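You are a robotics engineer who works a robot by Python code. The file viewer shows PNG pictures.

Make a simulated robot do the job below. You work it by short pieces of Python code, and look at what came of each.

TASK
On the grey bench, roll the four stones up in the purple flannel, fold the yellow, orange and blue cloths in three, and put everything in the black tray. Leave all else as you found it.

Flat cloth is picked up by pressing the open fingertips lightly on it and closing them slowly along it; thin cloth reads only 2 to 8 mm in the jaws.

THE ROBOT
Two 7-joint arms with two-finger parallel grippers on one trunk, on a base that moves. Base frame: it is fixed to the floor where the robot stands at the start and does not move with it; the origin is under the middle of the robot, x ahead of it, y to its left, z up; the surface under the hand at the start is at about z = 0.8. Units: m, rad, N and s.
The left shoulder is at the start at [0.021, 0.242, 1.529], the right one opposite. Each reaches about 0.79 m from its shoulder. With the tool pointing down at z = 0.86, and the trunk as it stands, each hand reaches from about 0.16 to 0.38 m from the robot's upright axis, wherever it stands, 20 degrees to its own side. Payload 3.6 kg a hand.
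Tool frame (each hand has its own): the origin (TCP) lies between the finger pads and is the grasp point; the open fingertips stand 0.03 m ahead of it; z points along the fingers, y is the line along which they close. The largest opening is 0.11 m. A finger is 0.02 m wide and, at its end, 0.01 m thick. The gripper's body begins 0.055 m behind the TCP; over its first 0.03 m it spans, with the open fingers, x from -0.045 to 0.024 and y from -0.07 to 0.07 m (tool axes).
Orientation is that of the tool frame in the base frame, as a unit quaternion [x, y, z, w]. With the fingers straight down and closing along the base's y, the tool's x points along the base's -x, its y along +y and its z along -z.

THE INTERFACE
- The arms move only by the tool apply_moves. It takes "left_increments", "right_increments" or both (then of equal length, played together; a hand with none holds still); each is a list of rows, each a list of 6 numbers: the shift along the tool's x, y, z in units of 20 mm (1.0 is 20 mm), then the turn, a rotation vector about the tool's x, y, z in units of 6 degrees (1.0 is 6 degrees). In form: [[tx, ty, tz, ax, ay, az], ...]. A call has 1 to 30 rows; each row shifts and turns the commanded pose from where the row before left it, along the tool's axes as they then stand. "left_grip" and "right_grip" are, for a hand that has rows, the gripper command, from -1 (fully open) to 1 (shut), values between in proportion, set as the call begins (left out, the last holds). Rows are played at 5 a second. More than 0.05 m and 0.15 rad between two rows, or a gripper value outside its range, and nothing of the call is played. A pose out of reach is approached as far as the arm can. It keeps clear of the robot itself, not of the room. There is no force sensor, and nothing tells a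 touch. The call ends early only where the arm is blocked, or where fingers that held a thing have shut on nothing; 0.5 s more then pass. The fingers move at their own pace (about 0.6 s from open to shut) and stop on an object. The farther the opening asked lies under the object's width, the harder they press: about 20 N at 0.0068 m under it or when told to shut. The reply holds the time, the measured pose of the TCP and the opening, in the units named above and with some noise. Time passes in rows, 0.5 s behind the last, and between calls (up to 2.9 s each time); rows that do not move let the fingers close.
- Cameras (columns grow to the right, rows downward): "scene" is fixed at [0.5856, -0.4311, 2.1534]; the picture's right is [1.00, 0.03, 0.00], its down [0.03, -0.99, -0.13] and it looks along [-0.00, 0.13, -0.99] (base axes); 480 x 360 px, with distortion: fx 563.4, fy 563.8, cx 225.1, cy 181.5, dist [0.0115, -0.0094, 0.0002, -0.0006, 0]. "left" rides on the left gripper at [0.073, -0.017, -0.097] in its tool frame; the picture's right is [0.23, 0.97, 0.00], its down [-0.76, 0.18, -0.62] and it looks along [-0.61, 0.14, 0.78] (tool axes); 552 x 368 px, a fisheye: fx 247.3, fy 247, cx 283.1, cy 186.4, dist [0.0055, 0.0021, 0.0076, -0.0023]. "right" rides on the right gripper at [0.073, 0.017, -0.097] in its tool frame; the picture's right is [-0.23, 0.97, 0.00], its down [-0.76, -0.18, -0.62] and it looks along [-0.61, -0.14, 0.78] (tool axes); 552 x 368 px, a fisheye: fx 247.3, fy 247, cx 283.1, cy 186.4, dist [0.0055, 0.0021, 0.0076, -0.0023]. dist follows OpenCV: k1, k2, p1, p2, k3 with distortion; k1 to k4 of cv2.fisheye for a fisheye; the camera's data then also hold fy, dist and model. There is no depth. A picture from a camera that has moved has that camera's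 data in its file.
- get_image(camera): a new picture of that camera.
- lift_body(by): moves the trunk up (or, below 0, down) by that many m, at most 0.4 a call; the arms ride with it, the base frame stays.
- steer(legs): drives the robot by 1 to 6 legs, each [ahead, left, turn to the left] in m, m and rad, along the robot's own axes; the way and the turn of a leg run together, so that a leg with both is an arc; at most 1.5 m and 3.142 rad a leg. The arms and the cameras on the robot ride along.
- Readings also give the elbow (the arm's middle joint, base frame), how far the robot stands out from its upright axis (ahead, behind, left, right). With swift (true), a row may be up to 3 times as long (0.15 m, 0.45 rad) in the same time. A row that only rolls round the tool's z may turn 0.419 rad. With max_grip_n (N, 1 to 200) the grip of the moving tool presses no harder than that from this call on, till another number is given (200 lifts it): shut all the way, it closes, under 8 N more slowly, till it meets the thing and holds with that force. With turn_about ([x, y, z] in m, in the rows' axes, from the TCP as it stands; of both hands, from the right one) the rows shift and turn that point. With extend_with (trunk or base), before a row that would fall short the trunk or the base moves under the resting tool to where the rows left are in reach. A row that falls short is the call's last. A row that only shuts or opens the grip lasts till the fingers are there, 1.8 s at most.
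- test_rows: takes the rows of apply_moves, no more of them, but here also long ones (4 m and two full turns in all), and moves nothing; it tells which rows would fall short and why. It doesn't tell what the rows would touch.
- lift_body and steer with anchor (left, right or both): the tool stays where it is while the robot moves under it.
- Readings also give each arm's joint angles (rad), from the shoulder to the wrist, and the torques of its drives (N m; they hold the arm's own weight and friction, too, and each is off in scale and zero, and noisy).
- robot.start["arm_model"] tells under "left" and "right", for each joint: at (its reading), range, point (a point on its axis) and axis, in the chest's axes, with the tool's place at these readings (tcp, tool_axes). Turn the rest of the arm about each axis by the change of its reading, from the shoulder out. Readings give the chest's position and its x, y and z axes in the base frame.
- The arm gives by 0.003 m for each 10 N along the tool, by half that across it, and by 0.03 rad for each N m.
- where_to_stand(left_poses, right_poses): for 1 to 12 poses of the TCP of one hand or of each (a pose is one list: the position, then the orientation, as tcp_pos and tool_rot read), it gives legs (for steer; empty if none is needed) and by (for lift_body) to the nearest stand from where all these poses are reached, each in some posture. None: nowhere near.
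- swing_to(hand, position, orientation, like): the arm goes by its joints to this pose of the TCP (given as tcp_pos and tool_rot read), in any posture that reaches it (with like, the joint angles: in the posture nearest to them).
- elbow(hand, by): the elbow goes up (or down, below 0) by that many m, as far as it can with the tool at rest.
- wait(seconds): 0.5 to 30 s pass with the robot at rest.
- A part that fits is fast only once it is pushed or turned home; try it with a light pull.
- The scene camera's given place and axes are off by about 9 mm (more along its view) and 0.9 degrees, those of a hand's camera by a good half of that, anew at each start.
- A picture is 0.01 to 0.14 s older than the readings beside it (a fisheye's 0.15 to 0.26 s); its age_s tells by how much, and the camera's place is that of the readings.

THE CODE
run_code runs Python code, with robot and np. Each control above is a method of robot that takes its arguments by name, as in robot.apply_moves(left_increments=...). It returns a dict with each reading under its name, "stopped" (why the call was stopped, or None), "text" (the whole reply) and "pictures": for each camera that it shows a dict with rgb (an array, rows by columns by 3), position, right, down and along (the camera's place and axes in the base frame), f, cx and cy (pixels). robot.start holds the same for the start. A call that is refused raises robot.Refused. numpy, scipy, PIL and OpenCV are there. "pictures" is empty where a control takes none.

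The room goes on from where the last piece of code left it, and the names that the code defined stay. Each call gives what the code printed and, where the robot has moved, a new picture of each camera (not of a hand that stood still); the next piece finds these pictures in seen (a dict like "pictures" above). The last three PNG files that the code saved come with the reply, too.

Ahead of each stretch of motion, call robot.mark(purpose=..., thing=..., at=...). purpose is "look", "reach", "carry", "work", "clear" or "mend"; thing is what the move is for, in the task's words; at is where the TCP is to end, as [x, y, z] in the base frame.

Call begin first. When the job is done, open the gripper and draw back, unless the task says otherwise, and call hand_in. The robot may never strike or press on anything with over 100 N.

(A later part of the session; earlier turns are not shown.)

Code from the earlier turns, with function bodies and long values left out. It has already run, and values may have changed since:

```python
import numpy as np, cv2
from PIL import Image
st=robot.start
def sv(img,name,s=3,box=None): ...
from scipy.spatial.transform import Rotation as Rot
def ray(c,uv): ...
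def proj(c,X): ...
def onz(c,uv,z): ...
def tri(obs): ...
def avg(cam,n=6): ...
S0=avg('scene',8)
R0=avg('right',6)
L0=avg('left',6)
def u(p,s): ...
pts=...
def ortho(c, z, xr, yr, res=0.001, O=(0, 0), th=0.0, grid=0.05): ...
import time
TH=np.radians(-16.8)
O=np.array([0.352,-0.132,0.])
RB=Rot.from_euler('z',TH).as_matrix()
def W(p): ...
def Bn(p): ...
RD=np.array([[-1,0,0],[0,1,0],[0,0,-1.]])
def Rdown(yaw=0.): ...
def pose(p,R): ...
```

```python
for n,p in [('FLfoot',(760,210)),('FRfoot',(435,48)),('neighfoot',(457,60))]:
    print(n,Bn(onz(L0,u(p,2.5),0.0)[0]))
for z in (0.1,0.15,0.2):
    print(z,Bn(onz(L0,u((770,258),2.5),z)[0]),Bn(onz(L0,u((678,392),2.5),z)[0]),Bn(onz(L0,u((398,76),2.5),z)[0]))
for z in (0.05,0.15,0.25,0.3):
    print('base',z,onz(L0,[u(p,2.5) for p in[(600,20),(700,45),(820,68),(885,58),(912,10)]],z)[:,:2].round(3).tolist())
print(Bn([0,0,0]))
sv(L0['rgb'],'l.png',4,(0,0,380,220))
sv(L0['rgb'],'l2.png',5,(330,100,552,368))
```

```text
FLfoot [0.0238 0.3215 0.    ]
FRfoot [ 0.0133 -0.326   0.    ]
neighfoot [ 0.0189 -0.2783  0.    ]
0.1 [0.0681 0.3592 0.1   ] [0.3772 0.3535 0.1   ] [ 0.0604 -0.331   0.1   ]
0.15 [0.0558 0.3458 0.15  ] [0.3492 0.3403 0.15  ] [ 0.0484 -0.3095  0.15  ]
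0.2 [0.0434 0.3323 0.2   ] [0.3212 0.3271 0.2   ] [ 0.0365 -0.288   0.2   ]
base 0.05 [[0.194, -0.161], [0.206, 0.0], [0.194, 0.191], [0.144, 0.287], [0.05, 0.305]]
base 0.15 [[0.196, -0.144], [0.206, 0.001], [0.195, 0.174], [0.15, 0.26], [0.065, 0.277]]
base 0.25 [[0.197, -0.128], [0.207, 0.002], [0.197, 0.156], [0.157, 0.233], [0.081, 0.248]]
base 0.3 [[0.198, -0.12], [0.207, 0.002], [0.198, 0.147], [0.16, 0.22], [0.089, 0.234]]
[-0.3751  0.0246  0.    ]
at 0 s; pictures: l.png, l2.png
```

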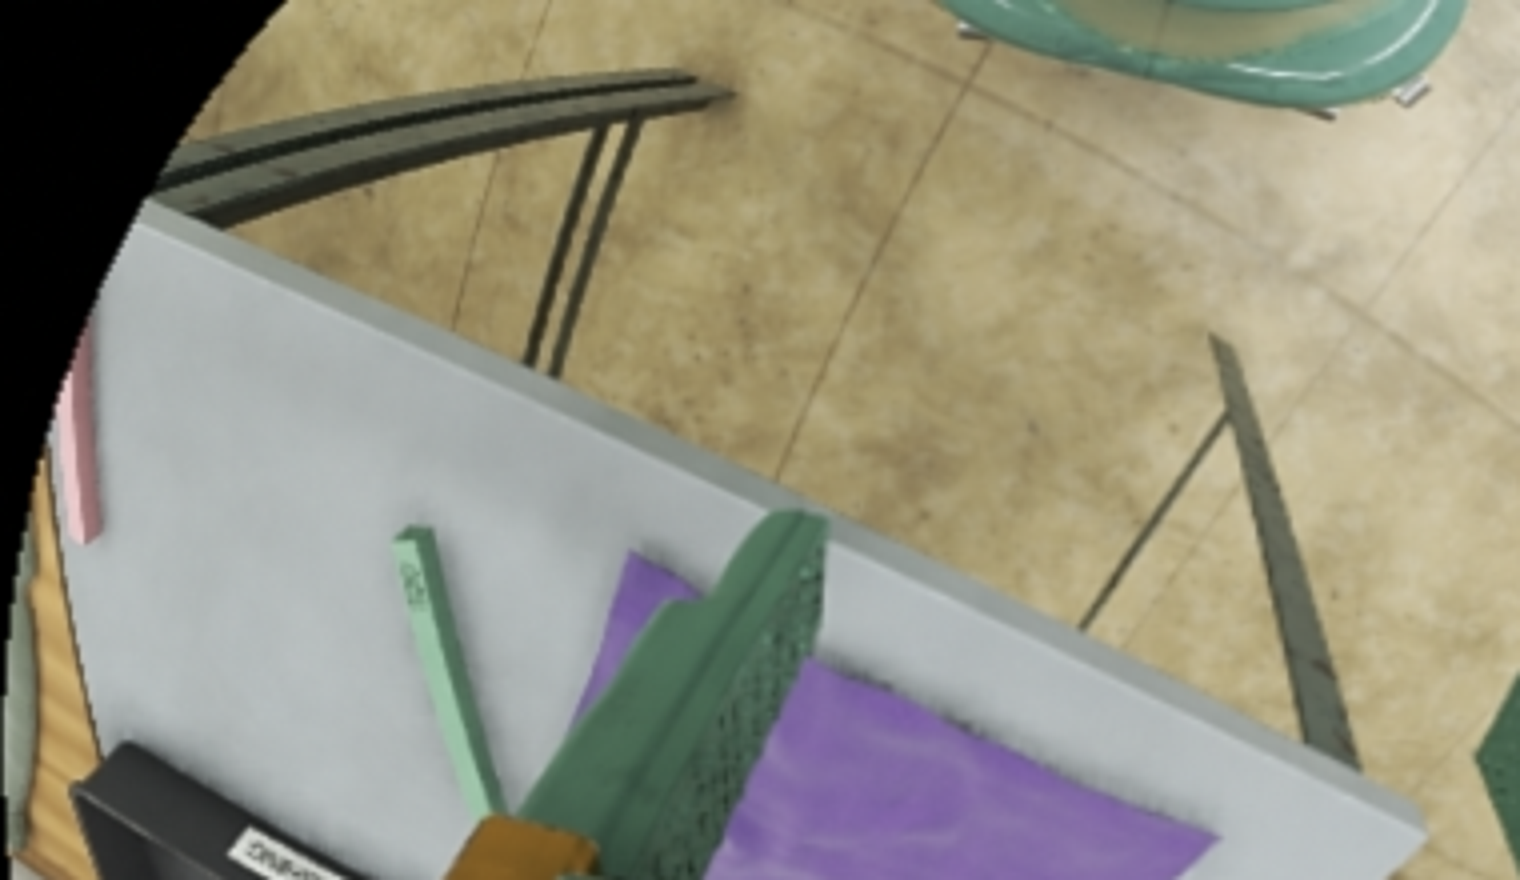

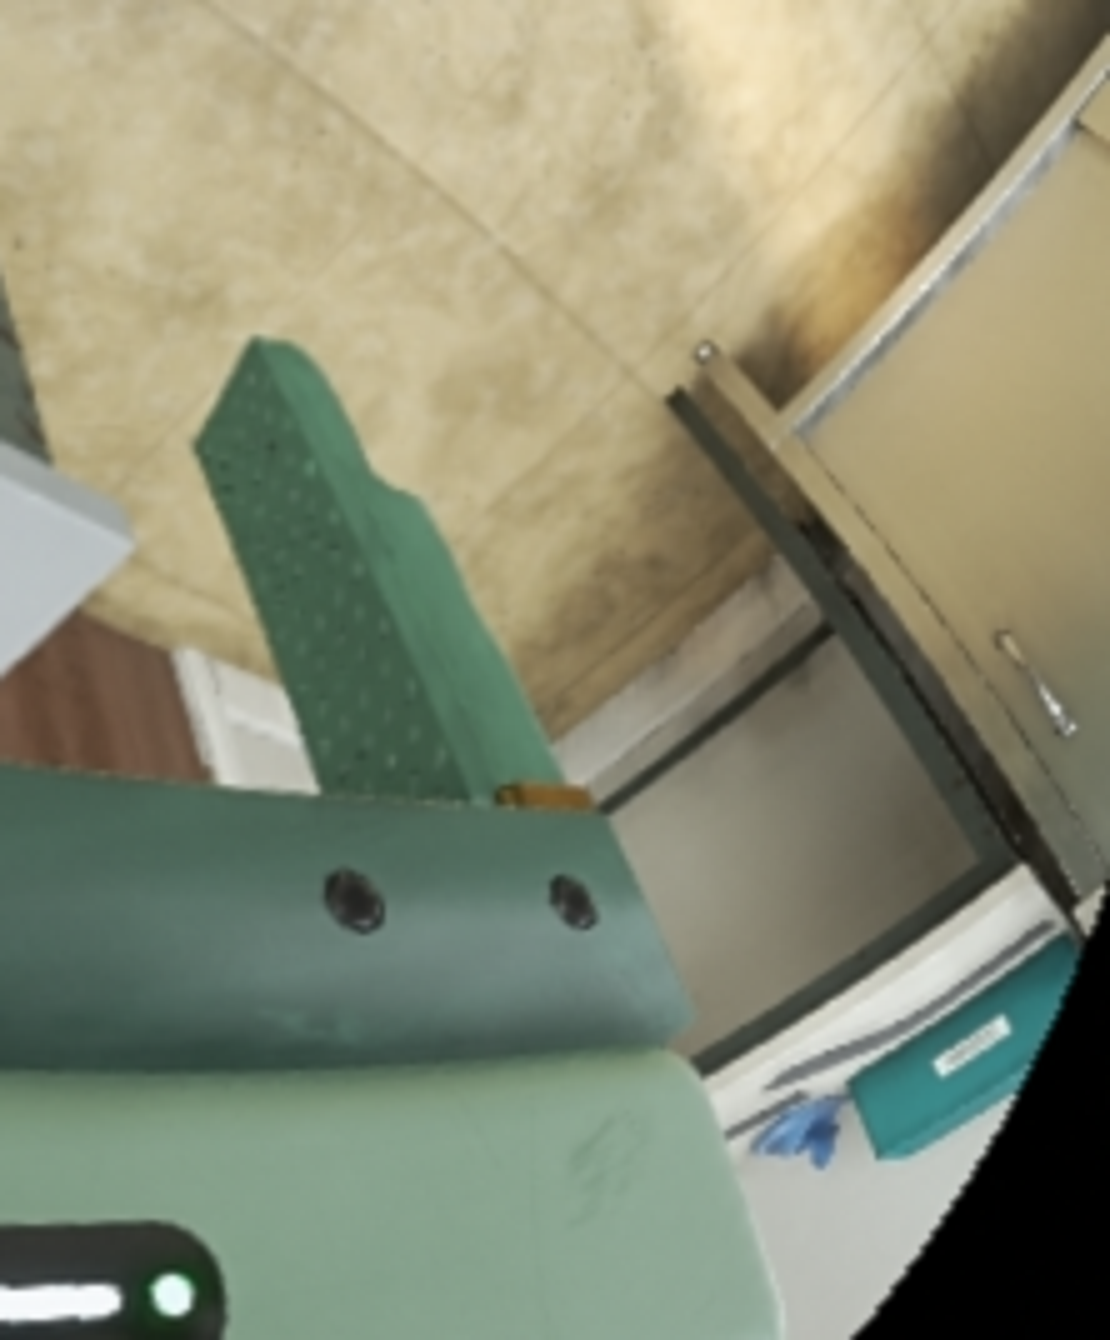

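```python
def TR(r,h): return np.array(r[h+'_tcp_pos']),Rot.from_quat(r[h+'_tool_rot']).as_matrix()
def draw(c,X,s=4,box=None,col=(255,0,0),im=None):
    if im is None:
        im=Image.fromarray(c['rgb'])
        if box: im=im.crop(box)
        im=np.array(im.resize((int(im.width*s),int(im.height*s)),Image.BICUBIC))
    o=np.array(box[:2]) if box else np.zeros(2)
    for p in proj(c,X):
        q=(p-o+0.5)*s-0.5
        if np.all(np.abs(q)<1e4): cv2.drawMarker(im,(int(round(q[0])),int(round(q[1]))),col,cv2.MARKER_CROSS,9,1)
    return im
for h,c,box in(('right',R0,(130,90,450,260)),('left',L0,(130,90,450,260))):
    p,R=TR(st,h)
    T=np.array([[sx*0.01,sy*0.055,z] for sx in(-1,1) for sy in(-1,1) for z in(0.03,0.0)])
    print(h,proj(c,p+T@R.T).round(1).tolist())
    Image.fromarray(draw(c,p+T@R.T,4.5,box)).save(h+'.png')
    print('mount',(c['position']-p)@R, (R.T@np.c_[c['right'],c['down'],c['along']]).T.tolist())
AM=st['arm_model']
def fk(h,q,full=False):
    m=AM[h];R=np.eye(3);t=np.zeros(3);P=[];A=[]
    for i in range(7):
        ax=np.array(m['axis'][i]);ax=ax/np.linalg.norm(ax);pt=np.array(m['point'][i])
        P.append(R@pt+t);A.append(R@ax)
        Ri=Rot.from_rotvec(ax*(q[i]-m['at'][i])).as_matrix()
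        t=t+R@(pt-Ri@pt);R=R@Ri
    p=R@np.array(m['tcp'])+t; Rt=R@np.array(m['tool_axes']).T
    return (p,Rt,np.array(P),np.array(A)) if full else (p,Rt)
print(fk('left',st['left_joint angles']))
```

```text
right [[206.1, 181.3], [194.2, 212.9], [373.8, 149.1], [390.2, 178.3], [193.9, 156.7], [178.3, 186.6], [372.6, 119.8], [391.3, 145.4]]
mount [ 0.0728  0.0171 -0.0969] [[-0.22732713672158195, 0.9738361822954427, 5.442613934651717e-05], [-0.7607544625384365, -0.1775940499487513, -0.6241875128121797], [-0.6078201487962801, -0.14193980160495986, 0.7812504012399689]]
left [[193.1, 150.4], [176.8, 179.6], [359.7, 182.5], [371.3, 214.0], [194.3, 121.4], [175.8, 147.0], [371.8, 158.2], [387.1, 188.0]]
mount [ 0.0739 -0.0172 -0.0974] [[0.2277, 0.9737200412793395, 0.0013896801651173574], [-0.7614, 0.17889035535431436, -0.6230888385785829], [-0.607, 0.14084659285451434, 0.7822517863714181]]
(array([ 0.2843,  0.0262, -0.5385]), array([[-1.    , -0.0016,  0.0035],
       [-0.0015,  1.    ,  0.0067],
       [-0.0035,  0.0067, -1.    ]]))
at 0 s; pictures: right.png, left.png
```

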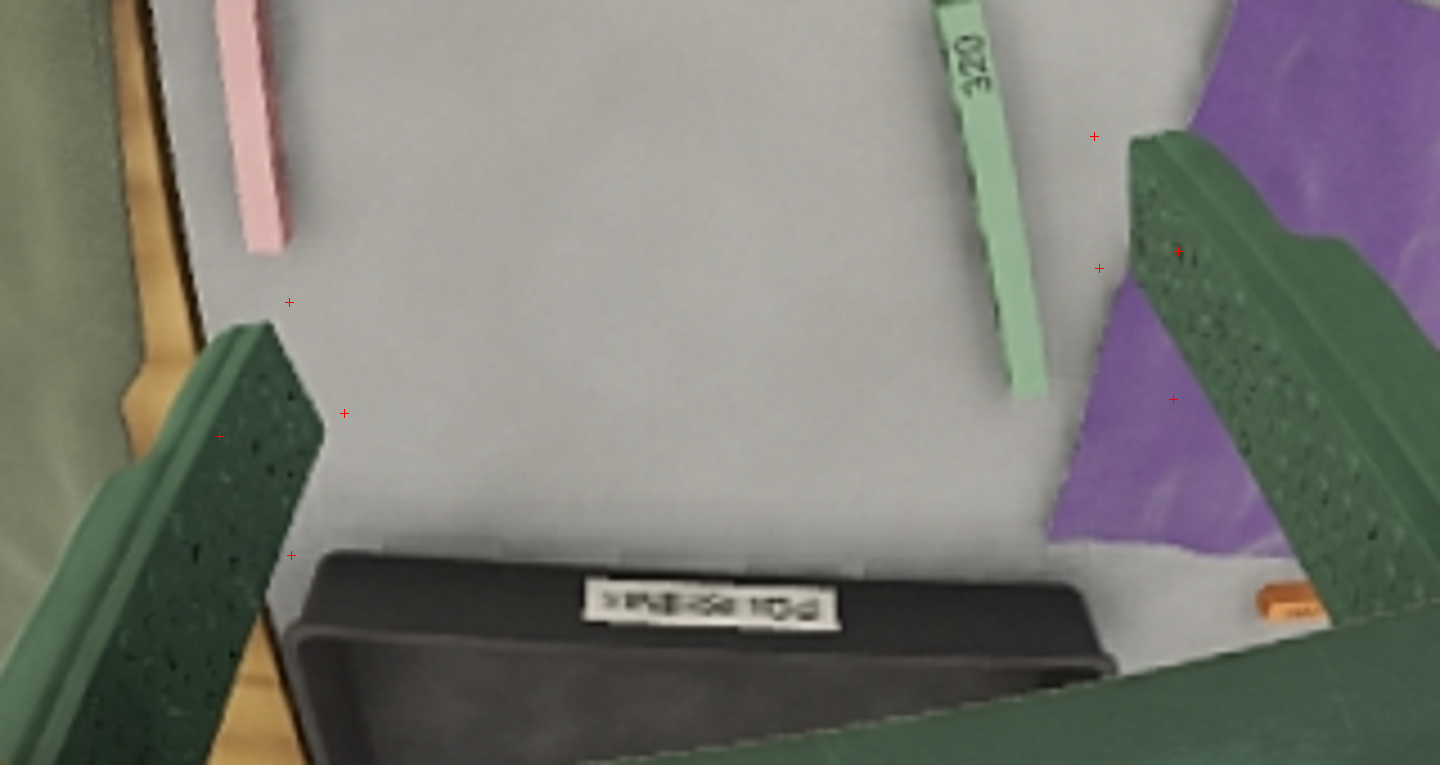

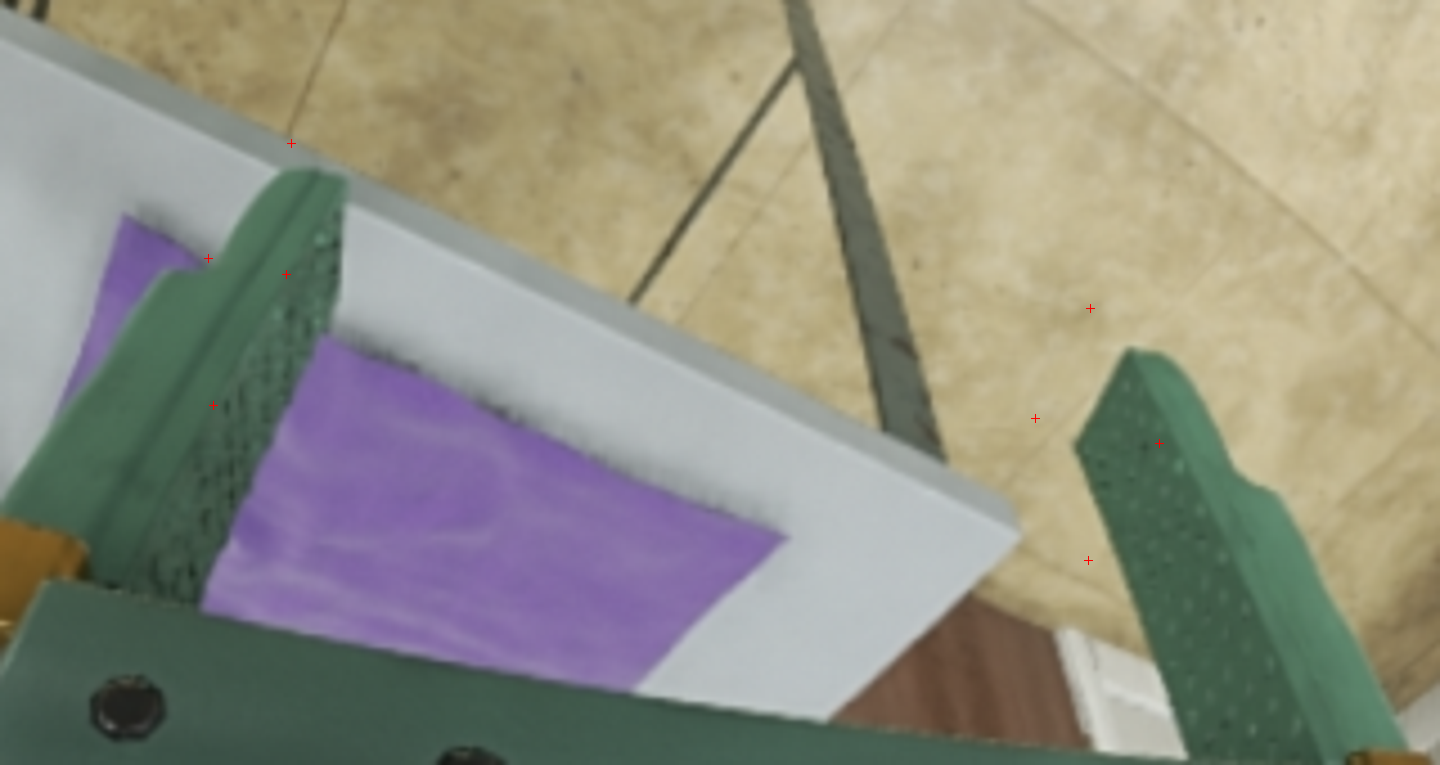

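```python
def ik(h,p,R,q0,iters=80,ns=0.0):
    rg=np.array(AM[h]['range']);q=np.array(q0,float)
    for it in range(iters):
        pp,RR,P,A=fk(h,q,True)
        e=np.r_[p-pp,0.3*Rot.from_matrix(R@RR.T).as_rotvec()]
        if np.linalg.norm(e)<2e-4 and (ns==0 or it>15): break
        J=np.r_[np.cross(A,pp-P).T,0.3*A.T]
        w=np.ones(7)
        for _ in range(2):
            Jw=J*w
            Ji=Jw.T@np.linalg.inv(Jw@Jw.T+1e-4*np.eye(6))
            dq=w*(Ji@e)
            if ns and it<iters-20:
                mid=rg.mean(1);hw=(rg[:,1]-rg[:,0])/2
                g=-((q-mid)/hw)**7*ns
                dq+=w*((np.eye(7)-Ji@Jw)@g)
            bad=((q+dq<rg[:,0]+0.03)&(dq<0))|((q+dq>rg[:,1]-0.03)&(dq>0))
            if not bad.any(): break
            w[bad]=0
        m=np.abs(dq).max()
        if m>0.3: dq*=0.3/m
        q=np.clip(q+dq,rg[:,0]+0.03,rg[:,1]-0.03)
    pp,RR,P,A=fk(h,q,True)
    return q,np.linalg.norm(p-pp),np.linalg.norm(Rot.from_matrix(R@RR.T).as_rotvec()),P
def Rt(yaw=0,pitch=0,lean=0):
    # bench frame: pitch>0 fingers point ahead (+a); lean>0 fingers point left (+b)
    return Rot.from_euler('y',-pitch,degrees=True).as_matrix()@Rot.from_euler('x',lean,degrees=True).as_matrix()@Rot.from_euler('z',yaw,degrees=True).as_matrix()@RD
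def chk(h,stand,p,R,q0=None):
    a,b,hd,z=stand
    Rc=Rot.from_euler('z',hd,degrees=True).as_matrix();c=np.array([a,b,z])
    q,e,er,P=ik(h,(np.array(p)-c)@Rc,Rc.T@R,AM[h]['at'] if q0 is None else q0,ns=0.3)
    return ('OK ' if e<0.002 and er<0.02 else 'NO ')+'%.3f %.2f'%(e,er),q.round(2).tolist(),(c+Rc@P[3]).round(2).tolist()
for z in (1.2,1.28):
    stn=(-0.24,0.06,0,z);print(z)
    for h,p,R in [('right',(0.12,-0.31,0.84),Rt(0)),('right',(0.14,-0.07,0.84),Rt(20)),('right',(0.1,0.13,0.84),Rt(90)),('right',(0.1,0.13,0.95),Rt(90)),('right',(0.22,0.13,0.84),Rt(90)),('right',(0.28,0.02,0.84),Rt(90)),('right',(0.04,0.02,0.84),Rt(90)),('right',(0.04,0.02,0.98),Rt(90)),
      ('left',(0.315,0.18,0.84),Rt(-90)),('left',(0.315,0.18,0.84),Rt(-90,10)),('left',(0.1,0.13,0.84),Rt(-90)),('left',(0.04,0.25,0.84),Rt(-90)),('left',(0.04,0.08,0.99),Rt(0)),('left',(0.28,0.25,0.84),Rt(-90))]:
        print(h,p,chk(h,stn,p,R))
```

```text
1.2
right (0.12, -0.31, 0.84) ('OK 0.000 0.00', [0.15, 0.46, 0.06, 1.88, 2.47, 2.72, 2.07], [-0.15, -0.32, 0.93])
right (0.14, -0.07, 0.84) ('OK 0.000 0.00', [0.22, -0.37, -0.05, 1.82, 1.52, 2.8, 1.51], [-0.13, -0.07, 0.92])
right (0.1, 0.13, 0.84) ('OK 0.000 0.00', [0.46, -0.24, -0.83, 1.5, 2.27, 2.61, 1.42], [-0.07, -0.09, 0.94])
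right (0.1, 0.13, 0.95) ('NO 0.193 0.22', [0.0, -0.37, -0.44, 1.7, 1.93, 2.09, 1.17], [-0.19, -0.06, 0.91])
right (0.22, 0.13, 0.84) ('OK 0.000 0.00', [0.78, -0.37, -0.62, 0.9, 2.6, 2.14, 1.54], [-0.0, -0.05, 1.01])
right (0.28, 0.02, 0.84) ('OK 0.000 0.00', [0.79, -0.29, -0.24, 0.9, 2.36, 2.15, 1.19], [0.01, -0.08, 1.01])
right (0.04, 0.02, 0.84) ('NO 0.004 0.01', [-0.08, -0.37, -0.45, 2.01, 1.45, 2.83, 0.55], [-0.22, -0.06, 0.91])
right (0.04, 0.02, 0.98) ('NO 0.105 0.39', [-0.51, -0.37, -0.69, 2.41, 1.74, 2.09, 1.0], [-0.34, -0.05, 0.94])
left (0.315, 0.18, 0.84) ('OK 0.000 0.00', [0.98, 0.05, -0.76, 0.81, 1.28, -1.96, -0.45], [0.05, 0.3, 1.04])
left (0.315, 0.18, 0.84) ('OK 0.000 0.00', [0.88, 0.15, -0.81, 1.08, 1.17, -1.86, -0.38], [0.03, 0.33, 1.02])
left (0.1, 0.13, 0.84) ('OK 0.000 0.00', [0.78, 0.4, -1.22, 1.88, 1.65, -2.19, 0.48], [-0.0, 0.4, 1.0])
left (0.04, 0.25, 0.84) ('OK 0.000 0.00', [0.57, 0.82, -1.09, 2.24, 1.59, -2.1, 0.35], [-0.08, 0.51, 1.01])
left (0.04, 0.08, 0.99) ('NO 0.127 0.48', [-0.65, -0.3, -0.78, 2.46, -0.12, -1.86, 0.81], [-0.38, 0.19, 0.95])
left (0.28, 0.25, 0.84) ('OK 0.000 0.00', [0.83, 0.29, -0.73, 1.18, 1.43, -2.12, -0.33], [0.02, 0.37, 1.01])
1.28
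right (0.12, -0.31, 0.84) ('OK 0.000 0.00', [0.2, -0.05, 0.47, 1.69, 2.13, 2.34, 1.78], [-0.13, -0.18, 0.98])
right (0.14, -0.07, 0.84) ('OK 0.000 0.00', [0.17, -0.16, -0.19, 1.64, 2.15, 2.32, 2.12], [-0.14, -0.13, 0.98])
right (0.1, 0.13, 0.84) ('OK 0.000 0.00', [0.32, -0.3, -0.72, 1.31, 2.39, 2.17, 1.59], [-0.11, -0.07, 1.01])
right (0.1, 0.13, 0.95) ('NO 0.011 0.01', [0.34, -0.37, -0.67, 1.56, 1.81, 2.83, 1.02], [-0.1, -0.05, 1.02])
right (0.22, 0.13, 0.84) ('NO 0.006 0.01', [0.77, -0.37, -0.67, 0.64, 2.83, 1.75, 1.73], [-0.01, -0.05, 1.09])
right (0.28, 0.02, 0.84) ('OK 0.000 0.00', [0.84, -0.36, 0.02, 0.52, 2.37, 1.68, 1.37], [0.02, -0.07, 1.11])
right (0.04, 0.02, 0.84) ('OK 0.000 0.00', [0.0, -0.09, -0.61, 1.83, 2.16, 2.4, 1.25], [-0.19, -0.14, 0.97])
right (0.04, 0.02, 0.98) ('NO 0.055 0.20', [-0.24, -0.37, -0.51, 2.17, 1.73, 2.39, 0.87], [-0.26, -0.05, 1.0])
left (0.315, 0.18, 0.84) ('OK 0.000 0.00', [1.08, -0.13, -0.94, 0.19, 1.21, -1.43, -0.86], [0.06, 0.24, 1.15])
left (0.315, 0.18, 0.84) ('OK 0.000 0.00', [0.86, 0.09, -0.9, 0.8, 1.04, -1.52, -0.58], [0.03, 0.31, 1.09])
left (0.1, 0.13, 0.84) ('OK 0.000 0.00', [0.47, 0.29, -1.0, 1.69, 1.28, -2.12, 0.16], [-0.07, 0.37, 1.01])
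left (0.04, 0.25, 0.84) ('OK 0.000 0.00', [0.22, 0.65, -0.84, 2.04, 1.27, -2.03, 0.05], [-0.14, 0.47, 1.03])
left (0.04, 0.08, 0.99) ('NO 0.082 0.31', [-0.26, -0.22, -0.61, 2.18, 0.38, -2.16, 1.14], [-0.28, 0.22, 0.98])
left (0.28, 0.25, 0.84) ('OK 0.000 0.00', [0.78, 0.22, -0.76, 0.94, 1.21, -1.8, -0.59], [0.01, 0.35, 1.08])
at 0 s; pictures: none, as the robot has not moved
```

```python
from scipy.interpolate import CubicHermiteSpline, PchipInterpolator
LAST={'r':st}
def keep(r):
    LAST['r']=r; return r
def show(r=None):
    r=r or LAST['r']
    for h in('left','right'):
        p,R=TR(r,h);Rb=RB.T@R
        print(h,'B',Bn(p).round(4),'z',Rb[:,2].round(3),'y',Rb[:,1].round(3),'gap',r[h+'_finger_gap'],'q',np.round(r[h+'_joint angles'],2).tolist(),'elb',Bn(r[h+'_elbow']).round(2))
    x,y,hd=r['robot x, y, heading']
    print('t',r['time_s'],'base',Bn([x,y,0])[:2].round(3),round(np.degrees(hd-TH),1),'chest z',r['chest position'][2],'out',r['stands out'],'stopped',r['stopped'])
def leg_to(a,b,hd):
    x,y,h0=LAST['r']['robot x, y, heading']
    t=W((a,b,0))[:2]-np.array([x,y]); c,s=np.cos(h0),np.sin(h0)
    d=np.array([c*t[0]+s*t[1],-s*t[0]+c*t[1]]); th=TH+np.radians(hd)-h0
    V=np.eye(2) if abs(th)<1e-4 else np.array([[np.sin(th),-(1-np.cos(th))],[1-np.cos(th),np.sin(th)]])/th
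    v=np.linalg.solve(V,d); return [float(v[0]),float(v[1]),float(th)]
lg=leg_to(-0.24,0.09,0);print(lg)
robot.mark(purpose='reach',thing='pink stone',at=list(map(float,W((0.12,-0.22,1.04)))))
t0=time.time()
r=keep(robot.steer(legs=[lg]));show();print(time.time()-t0,list(r['pictures']))
```

```text
[0.13693365311620267, 0.04233251850183399, -0.2922153143350474]
left B [0.0383 0.1136 0.9898] z [ 0.001  0.008 -1.   ] y [-0.004  1.     0.008] gap 0.11 q [0.11, 0.0, -0.77, 1.45, 0.66, -1.86, 1.36] elb [-0.17  0.31  1.22]
right B [ 0.1142 -0.2248  1.0387] z [ 0.009  0.009 -1.   ] y [-0.004  1.     0.009] gap 0.11 q [0.1, -0.06, 0.29, 1.62, 2.36, 2.09, 2.14] elb [-0.16 -0.14  1.22]
t 2.9 base [-0.241  0.084] 0.2 chest z 1.5293 out [0.41, 0.31, 0.31, 0.38] stopped None
1.8265185356140137 []
at 3 s; pictures: scene, right, left
```

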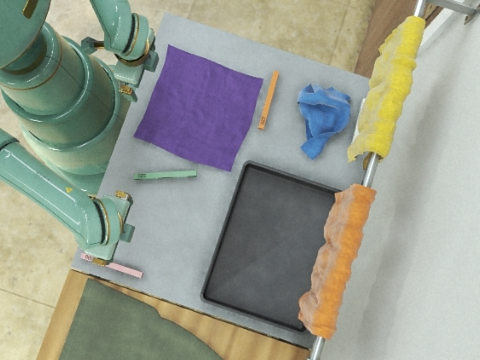

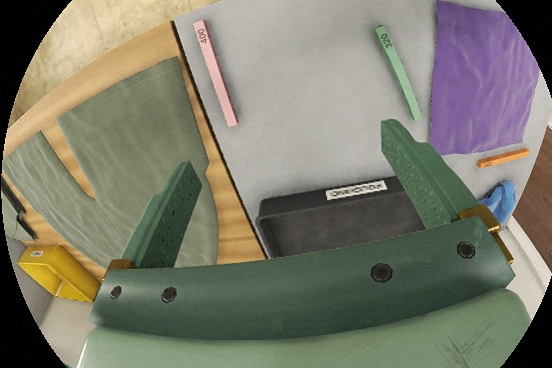

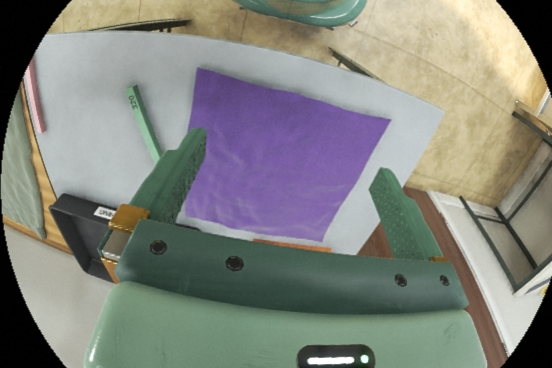

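```python
def snap(cam,n=5):
    ims=[];ps=[];Rs=[]
    for i in range(n):
        r=robot.get_image(camera=cam); c=r['pictures'][cam]; ims.append(c['rgb'].astype(float)); ps.append(c['position']); Rs.append(np.c_[c['right'],c['down'],c['along']])
    c=dict(c); c['rgb']=np.mean(ims,0).astype(np.uint8); c['position']=np.mean(ps,0)
    R=Rot.from_matrix(np.array(Rs)).mean().as_matrix(); c['right'],c['down'],c['along']=R.T; c['name']=cam
    return c
S0['name']='scene';R0['name']='right';L0['name']='left'
S1=snap('scene');R1=snap('right');L1=snap('left')
sv(R1['rgb'],'r.png',2.5);sv(L1['rgb'],'l.png',2.5);sv(S1['rgb'],'s.png',3)
print(robot.get_image(camera='left')['text'])
```

```text
taken
at 3 s; pictures: r.png, l.png, s.png
```

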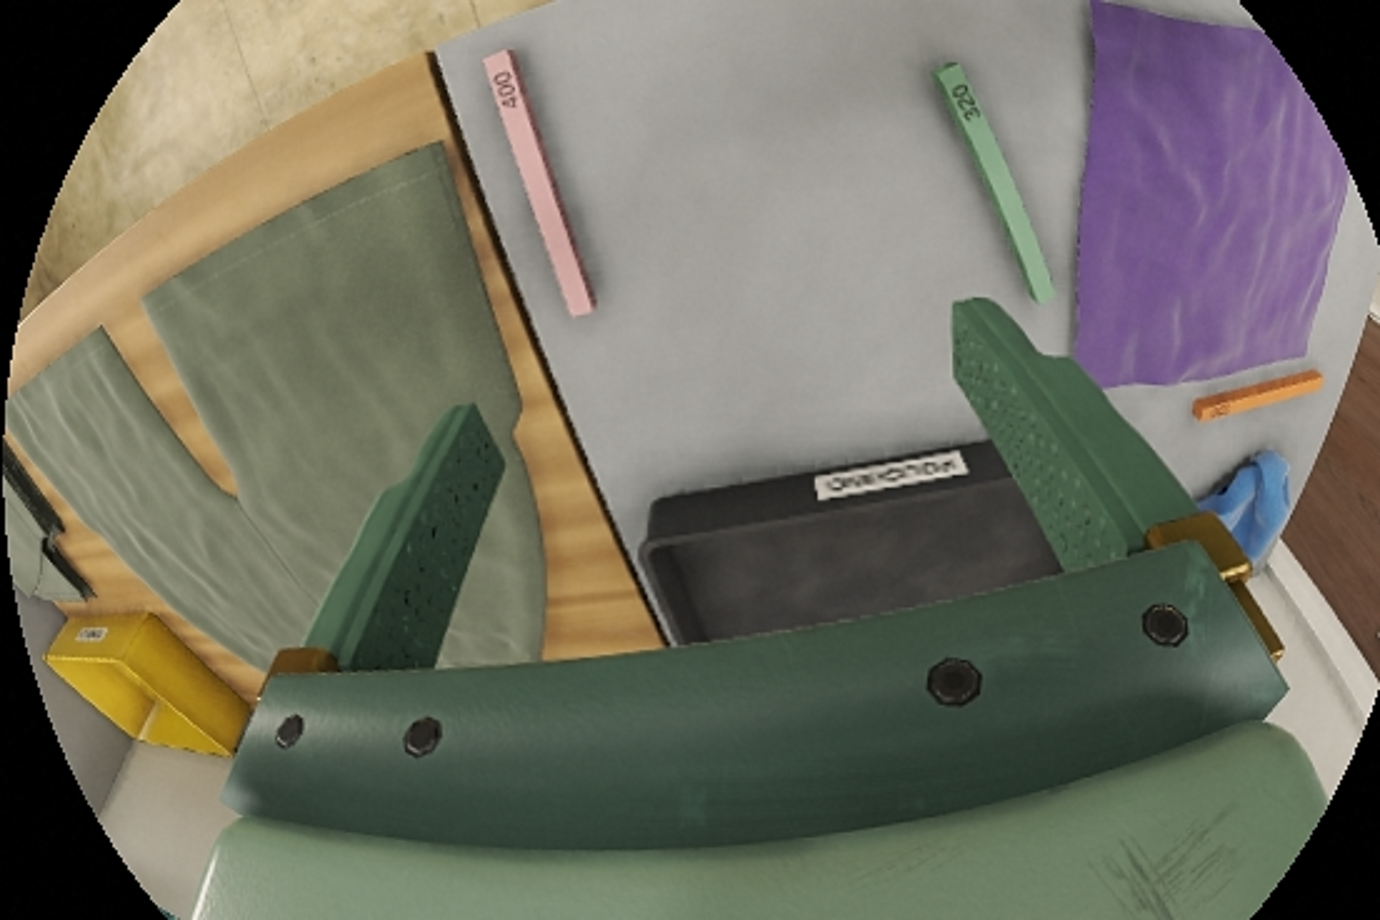

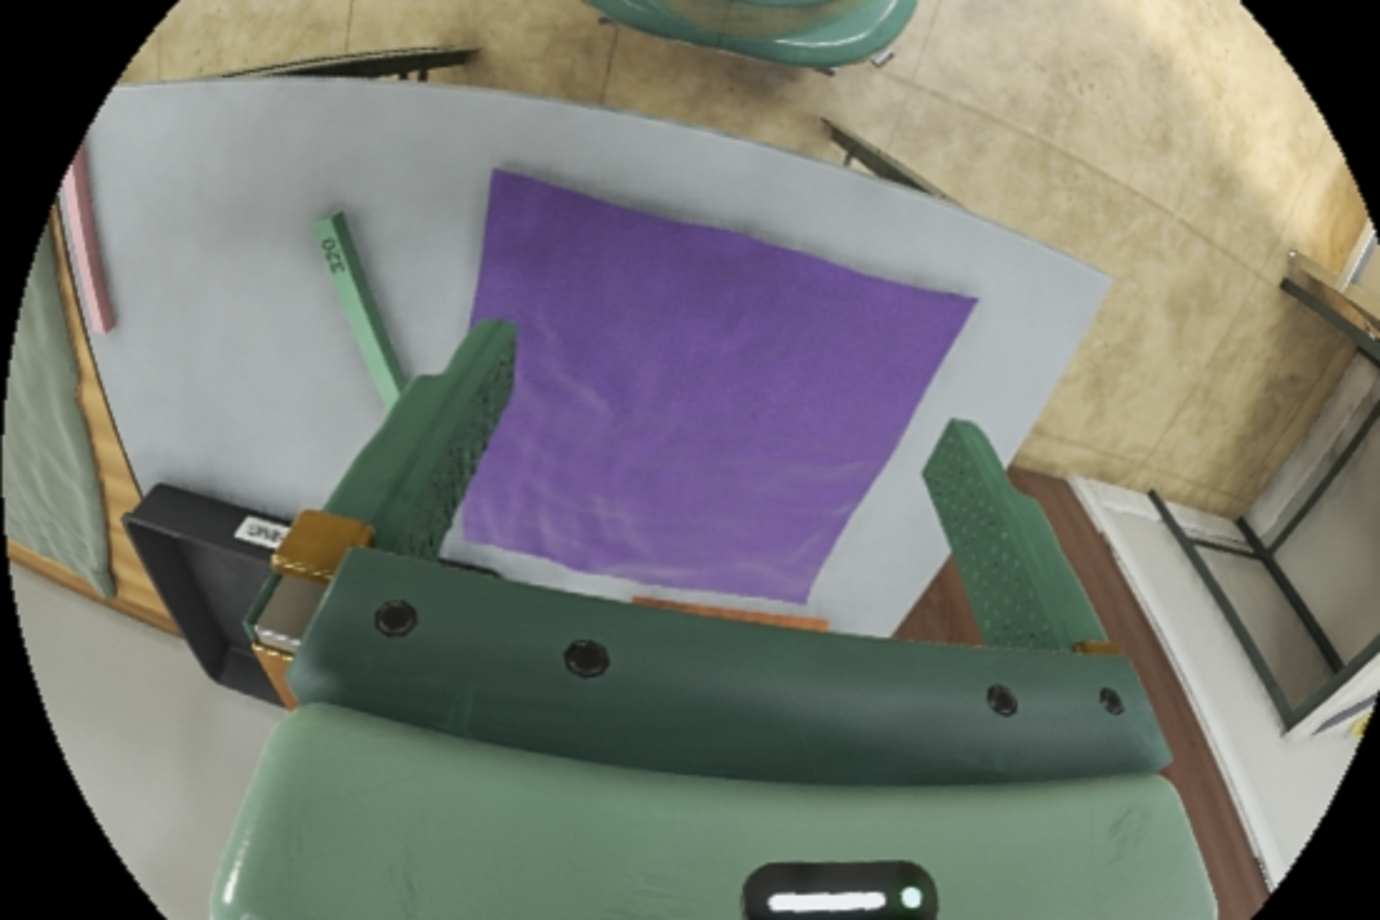

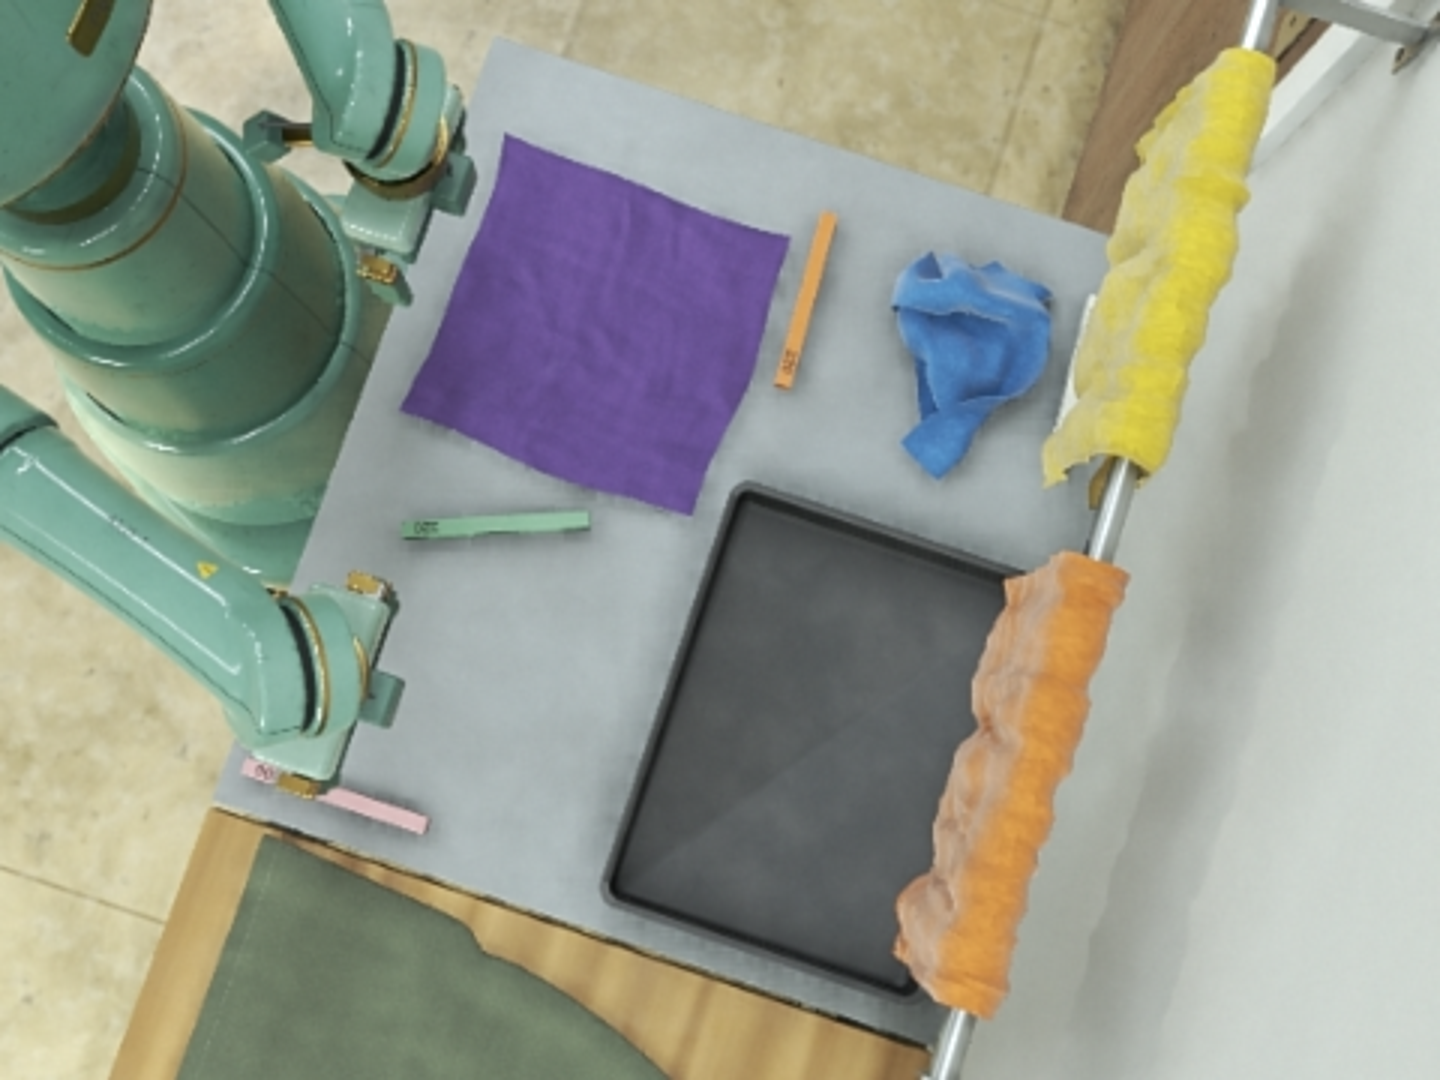

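```python
from scipy.optimize import least_squares
MOUNT={'left':(np.array([0.073,-0.017,-0.097]),None),'right':(np.array([0.073,0.017,-0.097]),None)}
def orth(M):
    U,_,V=np.linalg.svd(M);return U@V
Mr=orth(np.array([[-0.2268,0.9739,0.0],[-0.7608,-0.1772,-0.6243],[-0.608,-0.1416,0.7812]]).T)
Ml=orth(np.array([[0.2268,0.9739,0.0],[-0.7608,0.1772,-0.6243],[-0.608,0.1416,0.7812]]).T)
MOUNT={'left':(np.array([0.073,-0.017,-0.097]),Ml),'right':(np.array([0.073,0.017,-0.097]),Mr)}
CAL={'scene':np.zeros(6),'left':np.zeros(6),'right':np.zeros(6)}
def cal(c,cl=None,extra=None,name=None):
    cl=cl or CAL; name=name or c['name']; d=cl[name]
    R=orth(np.c_[c['right'],c['down'],c['along']]); c2=dict(c)
    p=c['position']+R@d[:3]; R=R@Rot.from_rotvec(d[3:]).as_matrix()
    if extra is not None:
        p=p+extra[:3]; R=Rot.from_rotvec(extra[3:]).as_matrix()@R
    c2['position']=p; c2['right'],c2['down'],c2['along']=R.T; return c2
def toolcam(h,cl=None):
    base=dict(R0); p,R=MOUNT[h]; base['position']=p; base['right'],base['down'],base['along']=R.T; base['name']=h
    return cal(base,cl)
VIEWS={'S':S0,'R0':R0,'L0':L0,'R1':R1,'L1':L1}
OBS=[]  # (point, view, uv)
def ob(pt,view,xy,s,box=(0,0)): OBS.append((pt,view,u(xy,s)+np.array(box[:2])))
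ZOFF={'purNL':0.0015,'purNR':0.0015,'purFR':0.0015,'purFL':0.0015,'bNL':0,'bNR':0}
for pt,l in {'purNL':[('S',(505,133)),('R0',(1285,280)),('L0',(762,523)),('L1',(978,299))],
 'purNR':[('S',(400,409)),('R0',(1019,189)),('L0',(393,344)),('L1',(494,168))],
 'purFR':[('S',(692,516)),('R0',(907,525))],
 'purFL':[('S',(790,237)),('L1',(807,604)),('R1',(1307,356))],
 'bNL':[('S',(497,38)),('R0',(1348,255)),('L0',(892,516)),('L1',(1112,280))],
 'bNR':[('S',(213,803)),('R0',(397,84)),('R1',(436,50))],
 'trous':[('S',(265,836)),('R0',(381,175)),('R1',(442,141))],
 'trous2':[('R0',(81,227)),('R1',(141,298))],
 'pinkNtop':[('S',(247,765)),('R0',(449,114)),('R1',(496,55))],
 'pinkFtop':[('S',(426,825)),('R0',(473,364)),('R1',(581,315))],
 'greenNtop':[('S',(402,528)),('R0',(856,227)),('R1',(950,66)),('L0',(256,337)),('L1',(323,220))],
 'greenFtop':[('S',(588,518)),('R0',(898,445)),('R1',(1047,299))],
 'foot':[('L0',(758,210)),('L1',(821,119))],
 }.items():
    for v,xy in l: ob(pt,v,xy,3 if v=='S' else 2.5)
FING=[] # hand, (sx,sy), gap, uv
for h,l in {'right':[((1,-1),(270,320)),((-1,-1),(326,432)),((1,1),(1130,139)),((-1,1),(1130,275))],
            'left':[((1,-1),(346,177)),((-1,-1),(341,301)),((1,1),(1131,348)),((-1,1),(1073,445))]}.items():
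    for sg,xy in l: FING.append((h,sg,0.11,u(xy,4.5)+np.array([130,90])))
def bundle(verbose=True,zobs=()):
    global CAL,Z0,PTS,EXTRA,TIP
    names=sorted({o[0] for o in OBS}); vs=[v for v in VIEWS if VIEWS[v]['name']!='scene']
    X0=[]
    for n in names:
        o=[(cal(VIEWS[v]),uv) for p,v,uv in OBS if p==n]
        X0.append(tri(o)[0] if len(o)>1 else onz(o[0][0],o[0][1],0.8)[0])
    x0=np.r_[CAL['scene'],CAL['left'],CAL['right'],0.8,0.03,0.01,np.zeros(6*len(vs)),np.ravel(X0)]
    def un(x):
        cl={'scene':x[:6],'left':x[6:12],'right':x[12:18]}
        ex={v:x[21+6*i:27+6*i] for i,v in enumerate(vs)}
        X=dict(zip(names,x[21+6*len(vs):].reshape(-1,3)))
        return cl,x[18],x[19:21],ex,X
    def f(x,det=False):
        cl,z0,tip,ex,X=un(x);res=[]
        cs={v:cal(VIEWS[v],cl,ex.get(v)) for v in VIEWS}
        for p,v,uv in OBS: res.append((proj(cs[v],X[p])[0]-uv)/0.6)
        tc={h:toolcam(h,cl) for h in('left','right')}
        for h,sg,g,uv in FING: res.append((proj(tc[h],[sg[0]*tip[1],sg[1]*g/2,tip[0]])[0]-uv)/0.7)
        if det: return res
        pr=[cl['scene']/np.r_[0.009,0.009,0.015,[0.016]*3],cl['left']/np.r_[[0.005]*3,[0.009]*3],cl['right']/np.r_[[0.005]*3,[0.009]*3],[(tip[0]-0.03)/0.003,(tip[1]-0.01)/0.001]]
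        for v in vs: pr.append(ex[v]/np.r_[[0.002]*3,[0.005]*3])
        pr.append([(X[n][2]-z0-ZOFF[n])/0.001 for n in names if n in ZOFF])
        pr.append([(X[n][2])/0.01 for n in names if n=='foot'])
        pr.append([(z0-z)/s for z,s in zobs])
        return np.concatenate([np.ravel(res)]+[np.ravel(p) for p in pr])
    s=least_squares(f,x0,loss='soft_l1',x_scale=0.01)
    CAL,Z0,TIP,EXTRA,PTS=un(s.x)
    if verbose:
        sd=np.sqrt(np.diag(np.linalg.inv(s.jac.T@s.jac)))
        print('z0',Z0,'+-',sd[18],'tip',TIP,'cost',s.cost);
        for k in CAL: print(k,CAL[k])
        for n in names: print(n,Bn(PTS[n]))
        for v in vs: print(v,EXTRA[v])
        for o,rr in zip(OBS+FING,f(s.x,True)):
            if np.abs(rr).max()>2: print('big',o[:2],rr)
bundle()
```

```text
z0 0.7999501857220127 +- 0.004160063241290025 tip [0.029  0.0095] cost 24.73370518462402
scene [ 0.0017 -0.     -0.0037  0.0091  0.0215  0.0028]
left [-0.0061 -0.004  -0.0042  0.0017 -0.0064 -0.0079]
right [ 0.0005  0.      0.0096  0.017  -0.0075 -0.0006]
bNL [0.0023 0.3277 0.7989]
bNR [-0.0029 -0.3413  0.7995]
foot [ 0.0301  0.2971 -0.0006]
greenFtop [ 0.2085 -0.0382  0.8101]
greenNtop [ 0.069  -0.0906  0.8069]
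pinkFtop [ 0.1641 -0.3083  0.8111]
pinkNtop [ 0.0147 -0.3068  0.8111]
purFL [0.2926 0.2409 0.8016]
purFR [ 0.2869 -0.0081  0.8015]
purNL [0.0409 0.2499 0.8029]
purNR [0.0339 0.0008 0.8016]
trous [ 0.0464 -0.3542  0.8026]
trous2 [ 0.0427 -0.6253  0.8117]
R0 [-0.0013  0.0001  0.0003 -0.0016  0.0028  0.0027]
L0 [ 0.0001  0.0003  0.001  -0.0029 -0.0013 -0.0014]
R1 [-0.0002  0.0005 -0.0009 -0.001   0.0024  0.0005]
L1 [ 0.0014 -0.001  -0.0004  0.0007 -0.0003  0.0013]
big ('bNL', 'S') [-2.3899 -0.2618]
big ('bNL', 'L0') [-0.4651  3.9168]
at 3 s; pictures: none, as the robot has not moved
```

```python
def bo(c,z=None,ar=(-0.05,0.65),br=(-0.42,0.42),res=0.0007,grid=0.05,name=None):
    m=ortho(cal(c),Z0 if z is None else z,ar,br,res,O[:2],TH,grid)
    if name: Image.fromarray(m).save(name)
    return m
def bz(c,xy,s,z,box=(0,0)): return Bn(onz(cal(c),u(xy,s)+np.array(box[:2]),z))
bo(S0,name='s.png')
CMD={}
def sync(h=None):
    for k in([h] if h else['left','right']):
        p,R=TR(LAST['r'],k); CMD[k]=(Bn(p),RB.T@R)
sync()
def path(h,keys,start=None):
    # keys: (rows, pos or None, R or None) in the bench frame; smooth monotone spline with rest at both ends
    p0,R0_=start or CMD[h]
    t=[0];P=[np.array(p0)];Rs=[R0_]
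    for n,p,R in keys:
        t.append(t[-1]+n);P.append(P[-1] if p is None else np.array(p,float));Rs.append(Rs[-1] if R is None else R)
    Rm=Rot.from_matrix(np.array([Rs[0],Rs[-1]]+Rs)).mean()
    V=np.array([(Rot.from_matrix(R)*Rm.inv()).as_rotvec() for R in Rs])
    Y=np.c_[np.array(P),V];t=np.array(t,float)
    d=PchipInterpolator(t,Y).derivative()(t); d[0]=0.35*(Y[1]-Y[0])/(t[1]-t[0]); d[-1]=0.2*(Y[-1]-Y[-2])/(t[-1]-t[-2])
    y=CubicHermiteSpline(t,Y,d)(np.arange(1,t[-1]+1))
    return [(v[:3],(Rot.from_rotvec(v[3:])*Rm).as_matrix()) for v in y]
def rows_of(start,poses):
    p,R=start;out=[]
    for q,Rq in poses:
        out.append([float(x) for x in np.r_[R.T@(q-p)/0.02,np.degrees(Rot.from_matrix(R.T@Rq).as_rotvec())/6]]);p,R=q,Rq
    return out
def gv(gap): return float(np.clip(1-2*gap/0.11,-1,1))
def prep(L=None,R=None,raw=False):
    ps={h:(k if raw else path(h,k)) for h,k in(('left',L),('right',R)) if k is not None}
    n=max(len(v) for v in ps.values())
    for h in ps: ps[h]=list(ps[h])+[ps[h][-1]]*(n-len(ps[h]))
    rows={h:rows_of(CMD[h],ps[h]) for h in ps}
    for h in rows:
        a=np.array(rows[h]); s=np.linalg.norm(a[:,:3],axis=1).max()*0.02; w=np.radians(np.linalg.norm(a[:,3:],axis=1).max()*6)
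        if s>0.0495 or w>0.149:
            raise ValueError('%s step too big %.3f %.3f'%(h,s,w))
    return ps,rows,n
def test(L=None,R=None,raw=False):
    ps,rows,n=prep(L,R,raw)
    if n>30:
        k=int(np.ceil(n/30)); idx=list(range(n-1,-1,-k))[::-1]
        rows={h:rows_of(CMD[h],[ps[h][i] for i in idx]) for h in ps}
    t=robot.test_rows(**{h+'_increments':rows[h] for h in rows})['text'];print('TEST',t);return t
def go(L=None,R=None,lg=None,rg=None,raw=False,quiet=False,**kw):
    ps,rows,n=prep(L,R,raw)
    for i in range(0,n,30):
        a={h+'_increments':rows[h][i:i+30] for h in rows}
        if i==0:
            if lg is not None: a['left_grip']=gv(lg)
            if rg is not None: a['right_grip']=gv(rg)
        r=keep(robot.apply_moves(**a,**kw))
        for h in ps: CMD[h]=ps[h][min(i+30,n)-1]
        if r['stopped']: print('STOPPED',r['stopped']); print(r['text']); sync(); break
    for h in ps:
        p,Rm=TR(r,h); e=Bn(p)-CMD[h][0]; er=Rot.from_matrix(RB.T@Rm@CMD[h][1].T).as_rotvec()
        print(h,'at',Bn(p).round(4),'err mm',(e*1000).round(1),'deg',np.degrees(er).round(1),'gap',r[h+'_finger_gap'])
    if not quiet: show()
    return r
def mark(purpose,thing,p): robot.mark(purpose=purpose,thing=thing,at=[round(float(x),4) for x in W(p)])
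Lk=[(14,(0.14,0.22,0.94),Rt(-80,22))]
Rk=[(14,(0.075,-0.30,0.91),Rt(0))]
try: test(Lk,Rk)
except Exception as e: print(e)
```

```text
TEST every row is in reach
at 3 s; pictures: scene, s.png
```

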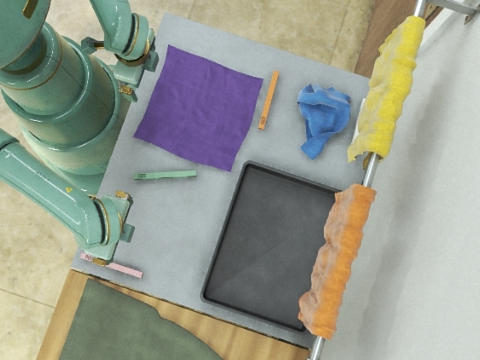

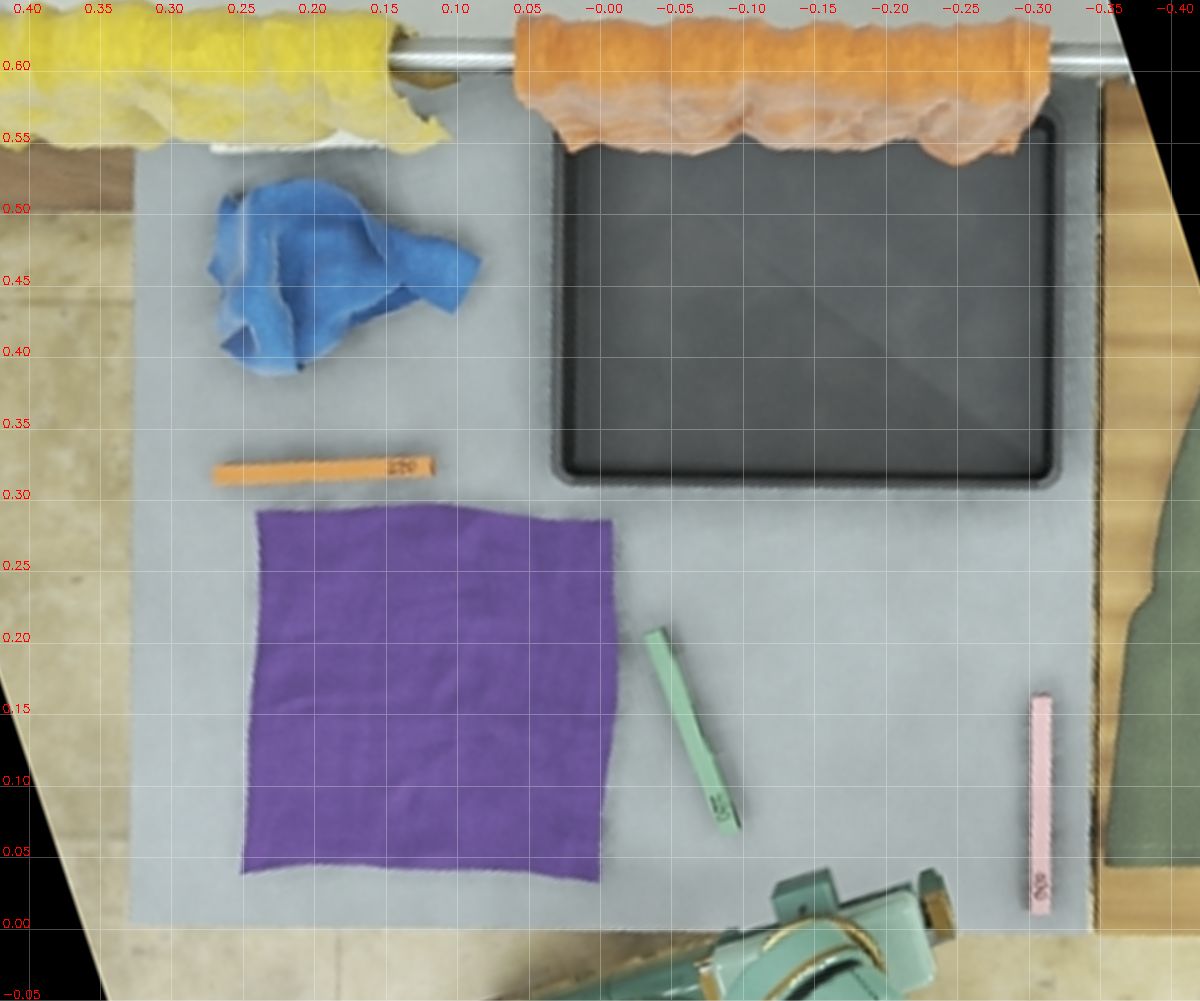

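```python
Lk=[(14,(0.15,0.30,0.95),Rt(-85,28))]
Rk=[(14,(0.089,-0.3075,0.895),Rt(0))]
t=test(Lk,Rk)
if 'every row' in t:
    mark('reach','pink stone',(0.089,-0.3075,0.895))
    r=go(Lk,Rk,lg=0.04,rg=0.045)
    R2=snap('right');L2=snap('left')
    sv(R2['rgb'],'r.png',2.5);sv(L2['rgb'],'l.png',2.5)
```

```text
Traceback (most recent call last):
  File "code12", line 4, in <module>
    t=test(Lk,Rk)
  File "code11", line 42, in test
    ps,rows,n=prep(L,R,raw)
              ~~~~^^^^^^^^^
  File "code11", line 39, in prep
    raise ValueError('%s step too big %.3f %.3f'%(h,s,w))
ValueError: left step too big 0.021 0.151
at 3 s; pictures: none, as the robot has not moved
```

```python
Lk=[(16,(0.15,0.30,0.95),Rt(-85,28))]
Rk=[(16,(0.089,-0.3075,0.895),Rt(0))]
t=test(Lk,Rk)
if 'every row' in t:
    mark('reach','pink stone',(0.089,-0.3075,0.895))
    r=go(Lk,Rk,lg=0.04,rg=0.045)
    R2=snap('right');L2=snap('left')
    sv(R2['rgb'],'r.png',2.5);sv(L2['rgb'],'l.png',2.5)
```

```text
TEST every row is in reach
left at [0.1508 0.3008 0.9494] err mm [ 0.8  0.8 -0.6] deg [-0.1  0.3 -0.1] gap 0.04
right at [ 0.0894 -0.3075  0.8953] err mm [0.4 0.  0.3] deg [-0.1 -0.   0.1] gap 0.0451
left B [0.1508 0.3008 0.9494] z [ 0.465 -0.003 -0.885] y [0.882 0.087 0.463] gap 0.04 q [0.45, 0.58, -1.3, 1.37, 0.4, -0.93, -0.01] elb [-0.1   0.48  1.28]
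right B [ 0.0894 -0.3075  0.8953] z [ 0.    -0.002 -1.   ] y [-0.002  1.    -0.002] gap 0.0451 q [0.27, -0.0, 0.7, 0.92, 2.57, 1.33, 2.17] elb [-0.12 -0.17  1.23]
t 6.5 base [-0.241  0.084] 0.2 chest z 1.5292 out [0.44, 0.31, 0.46, 0.45] stopped None
at 6 s; pictures: scene, right, left, r.png, l.png
```

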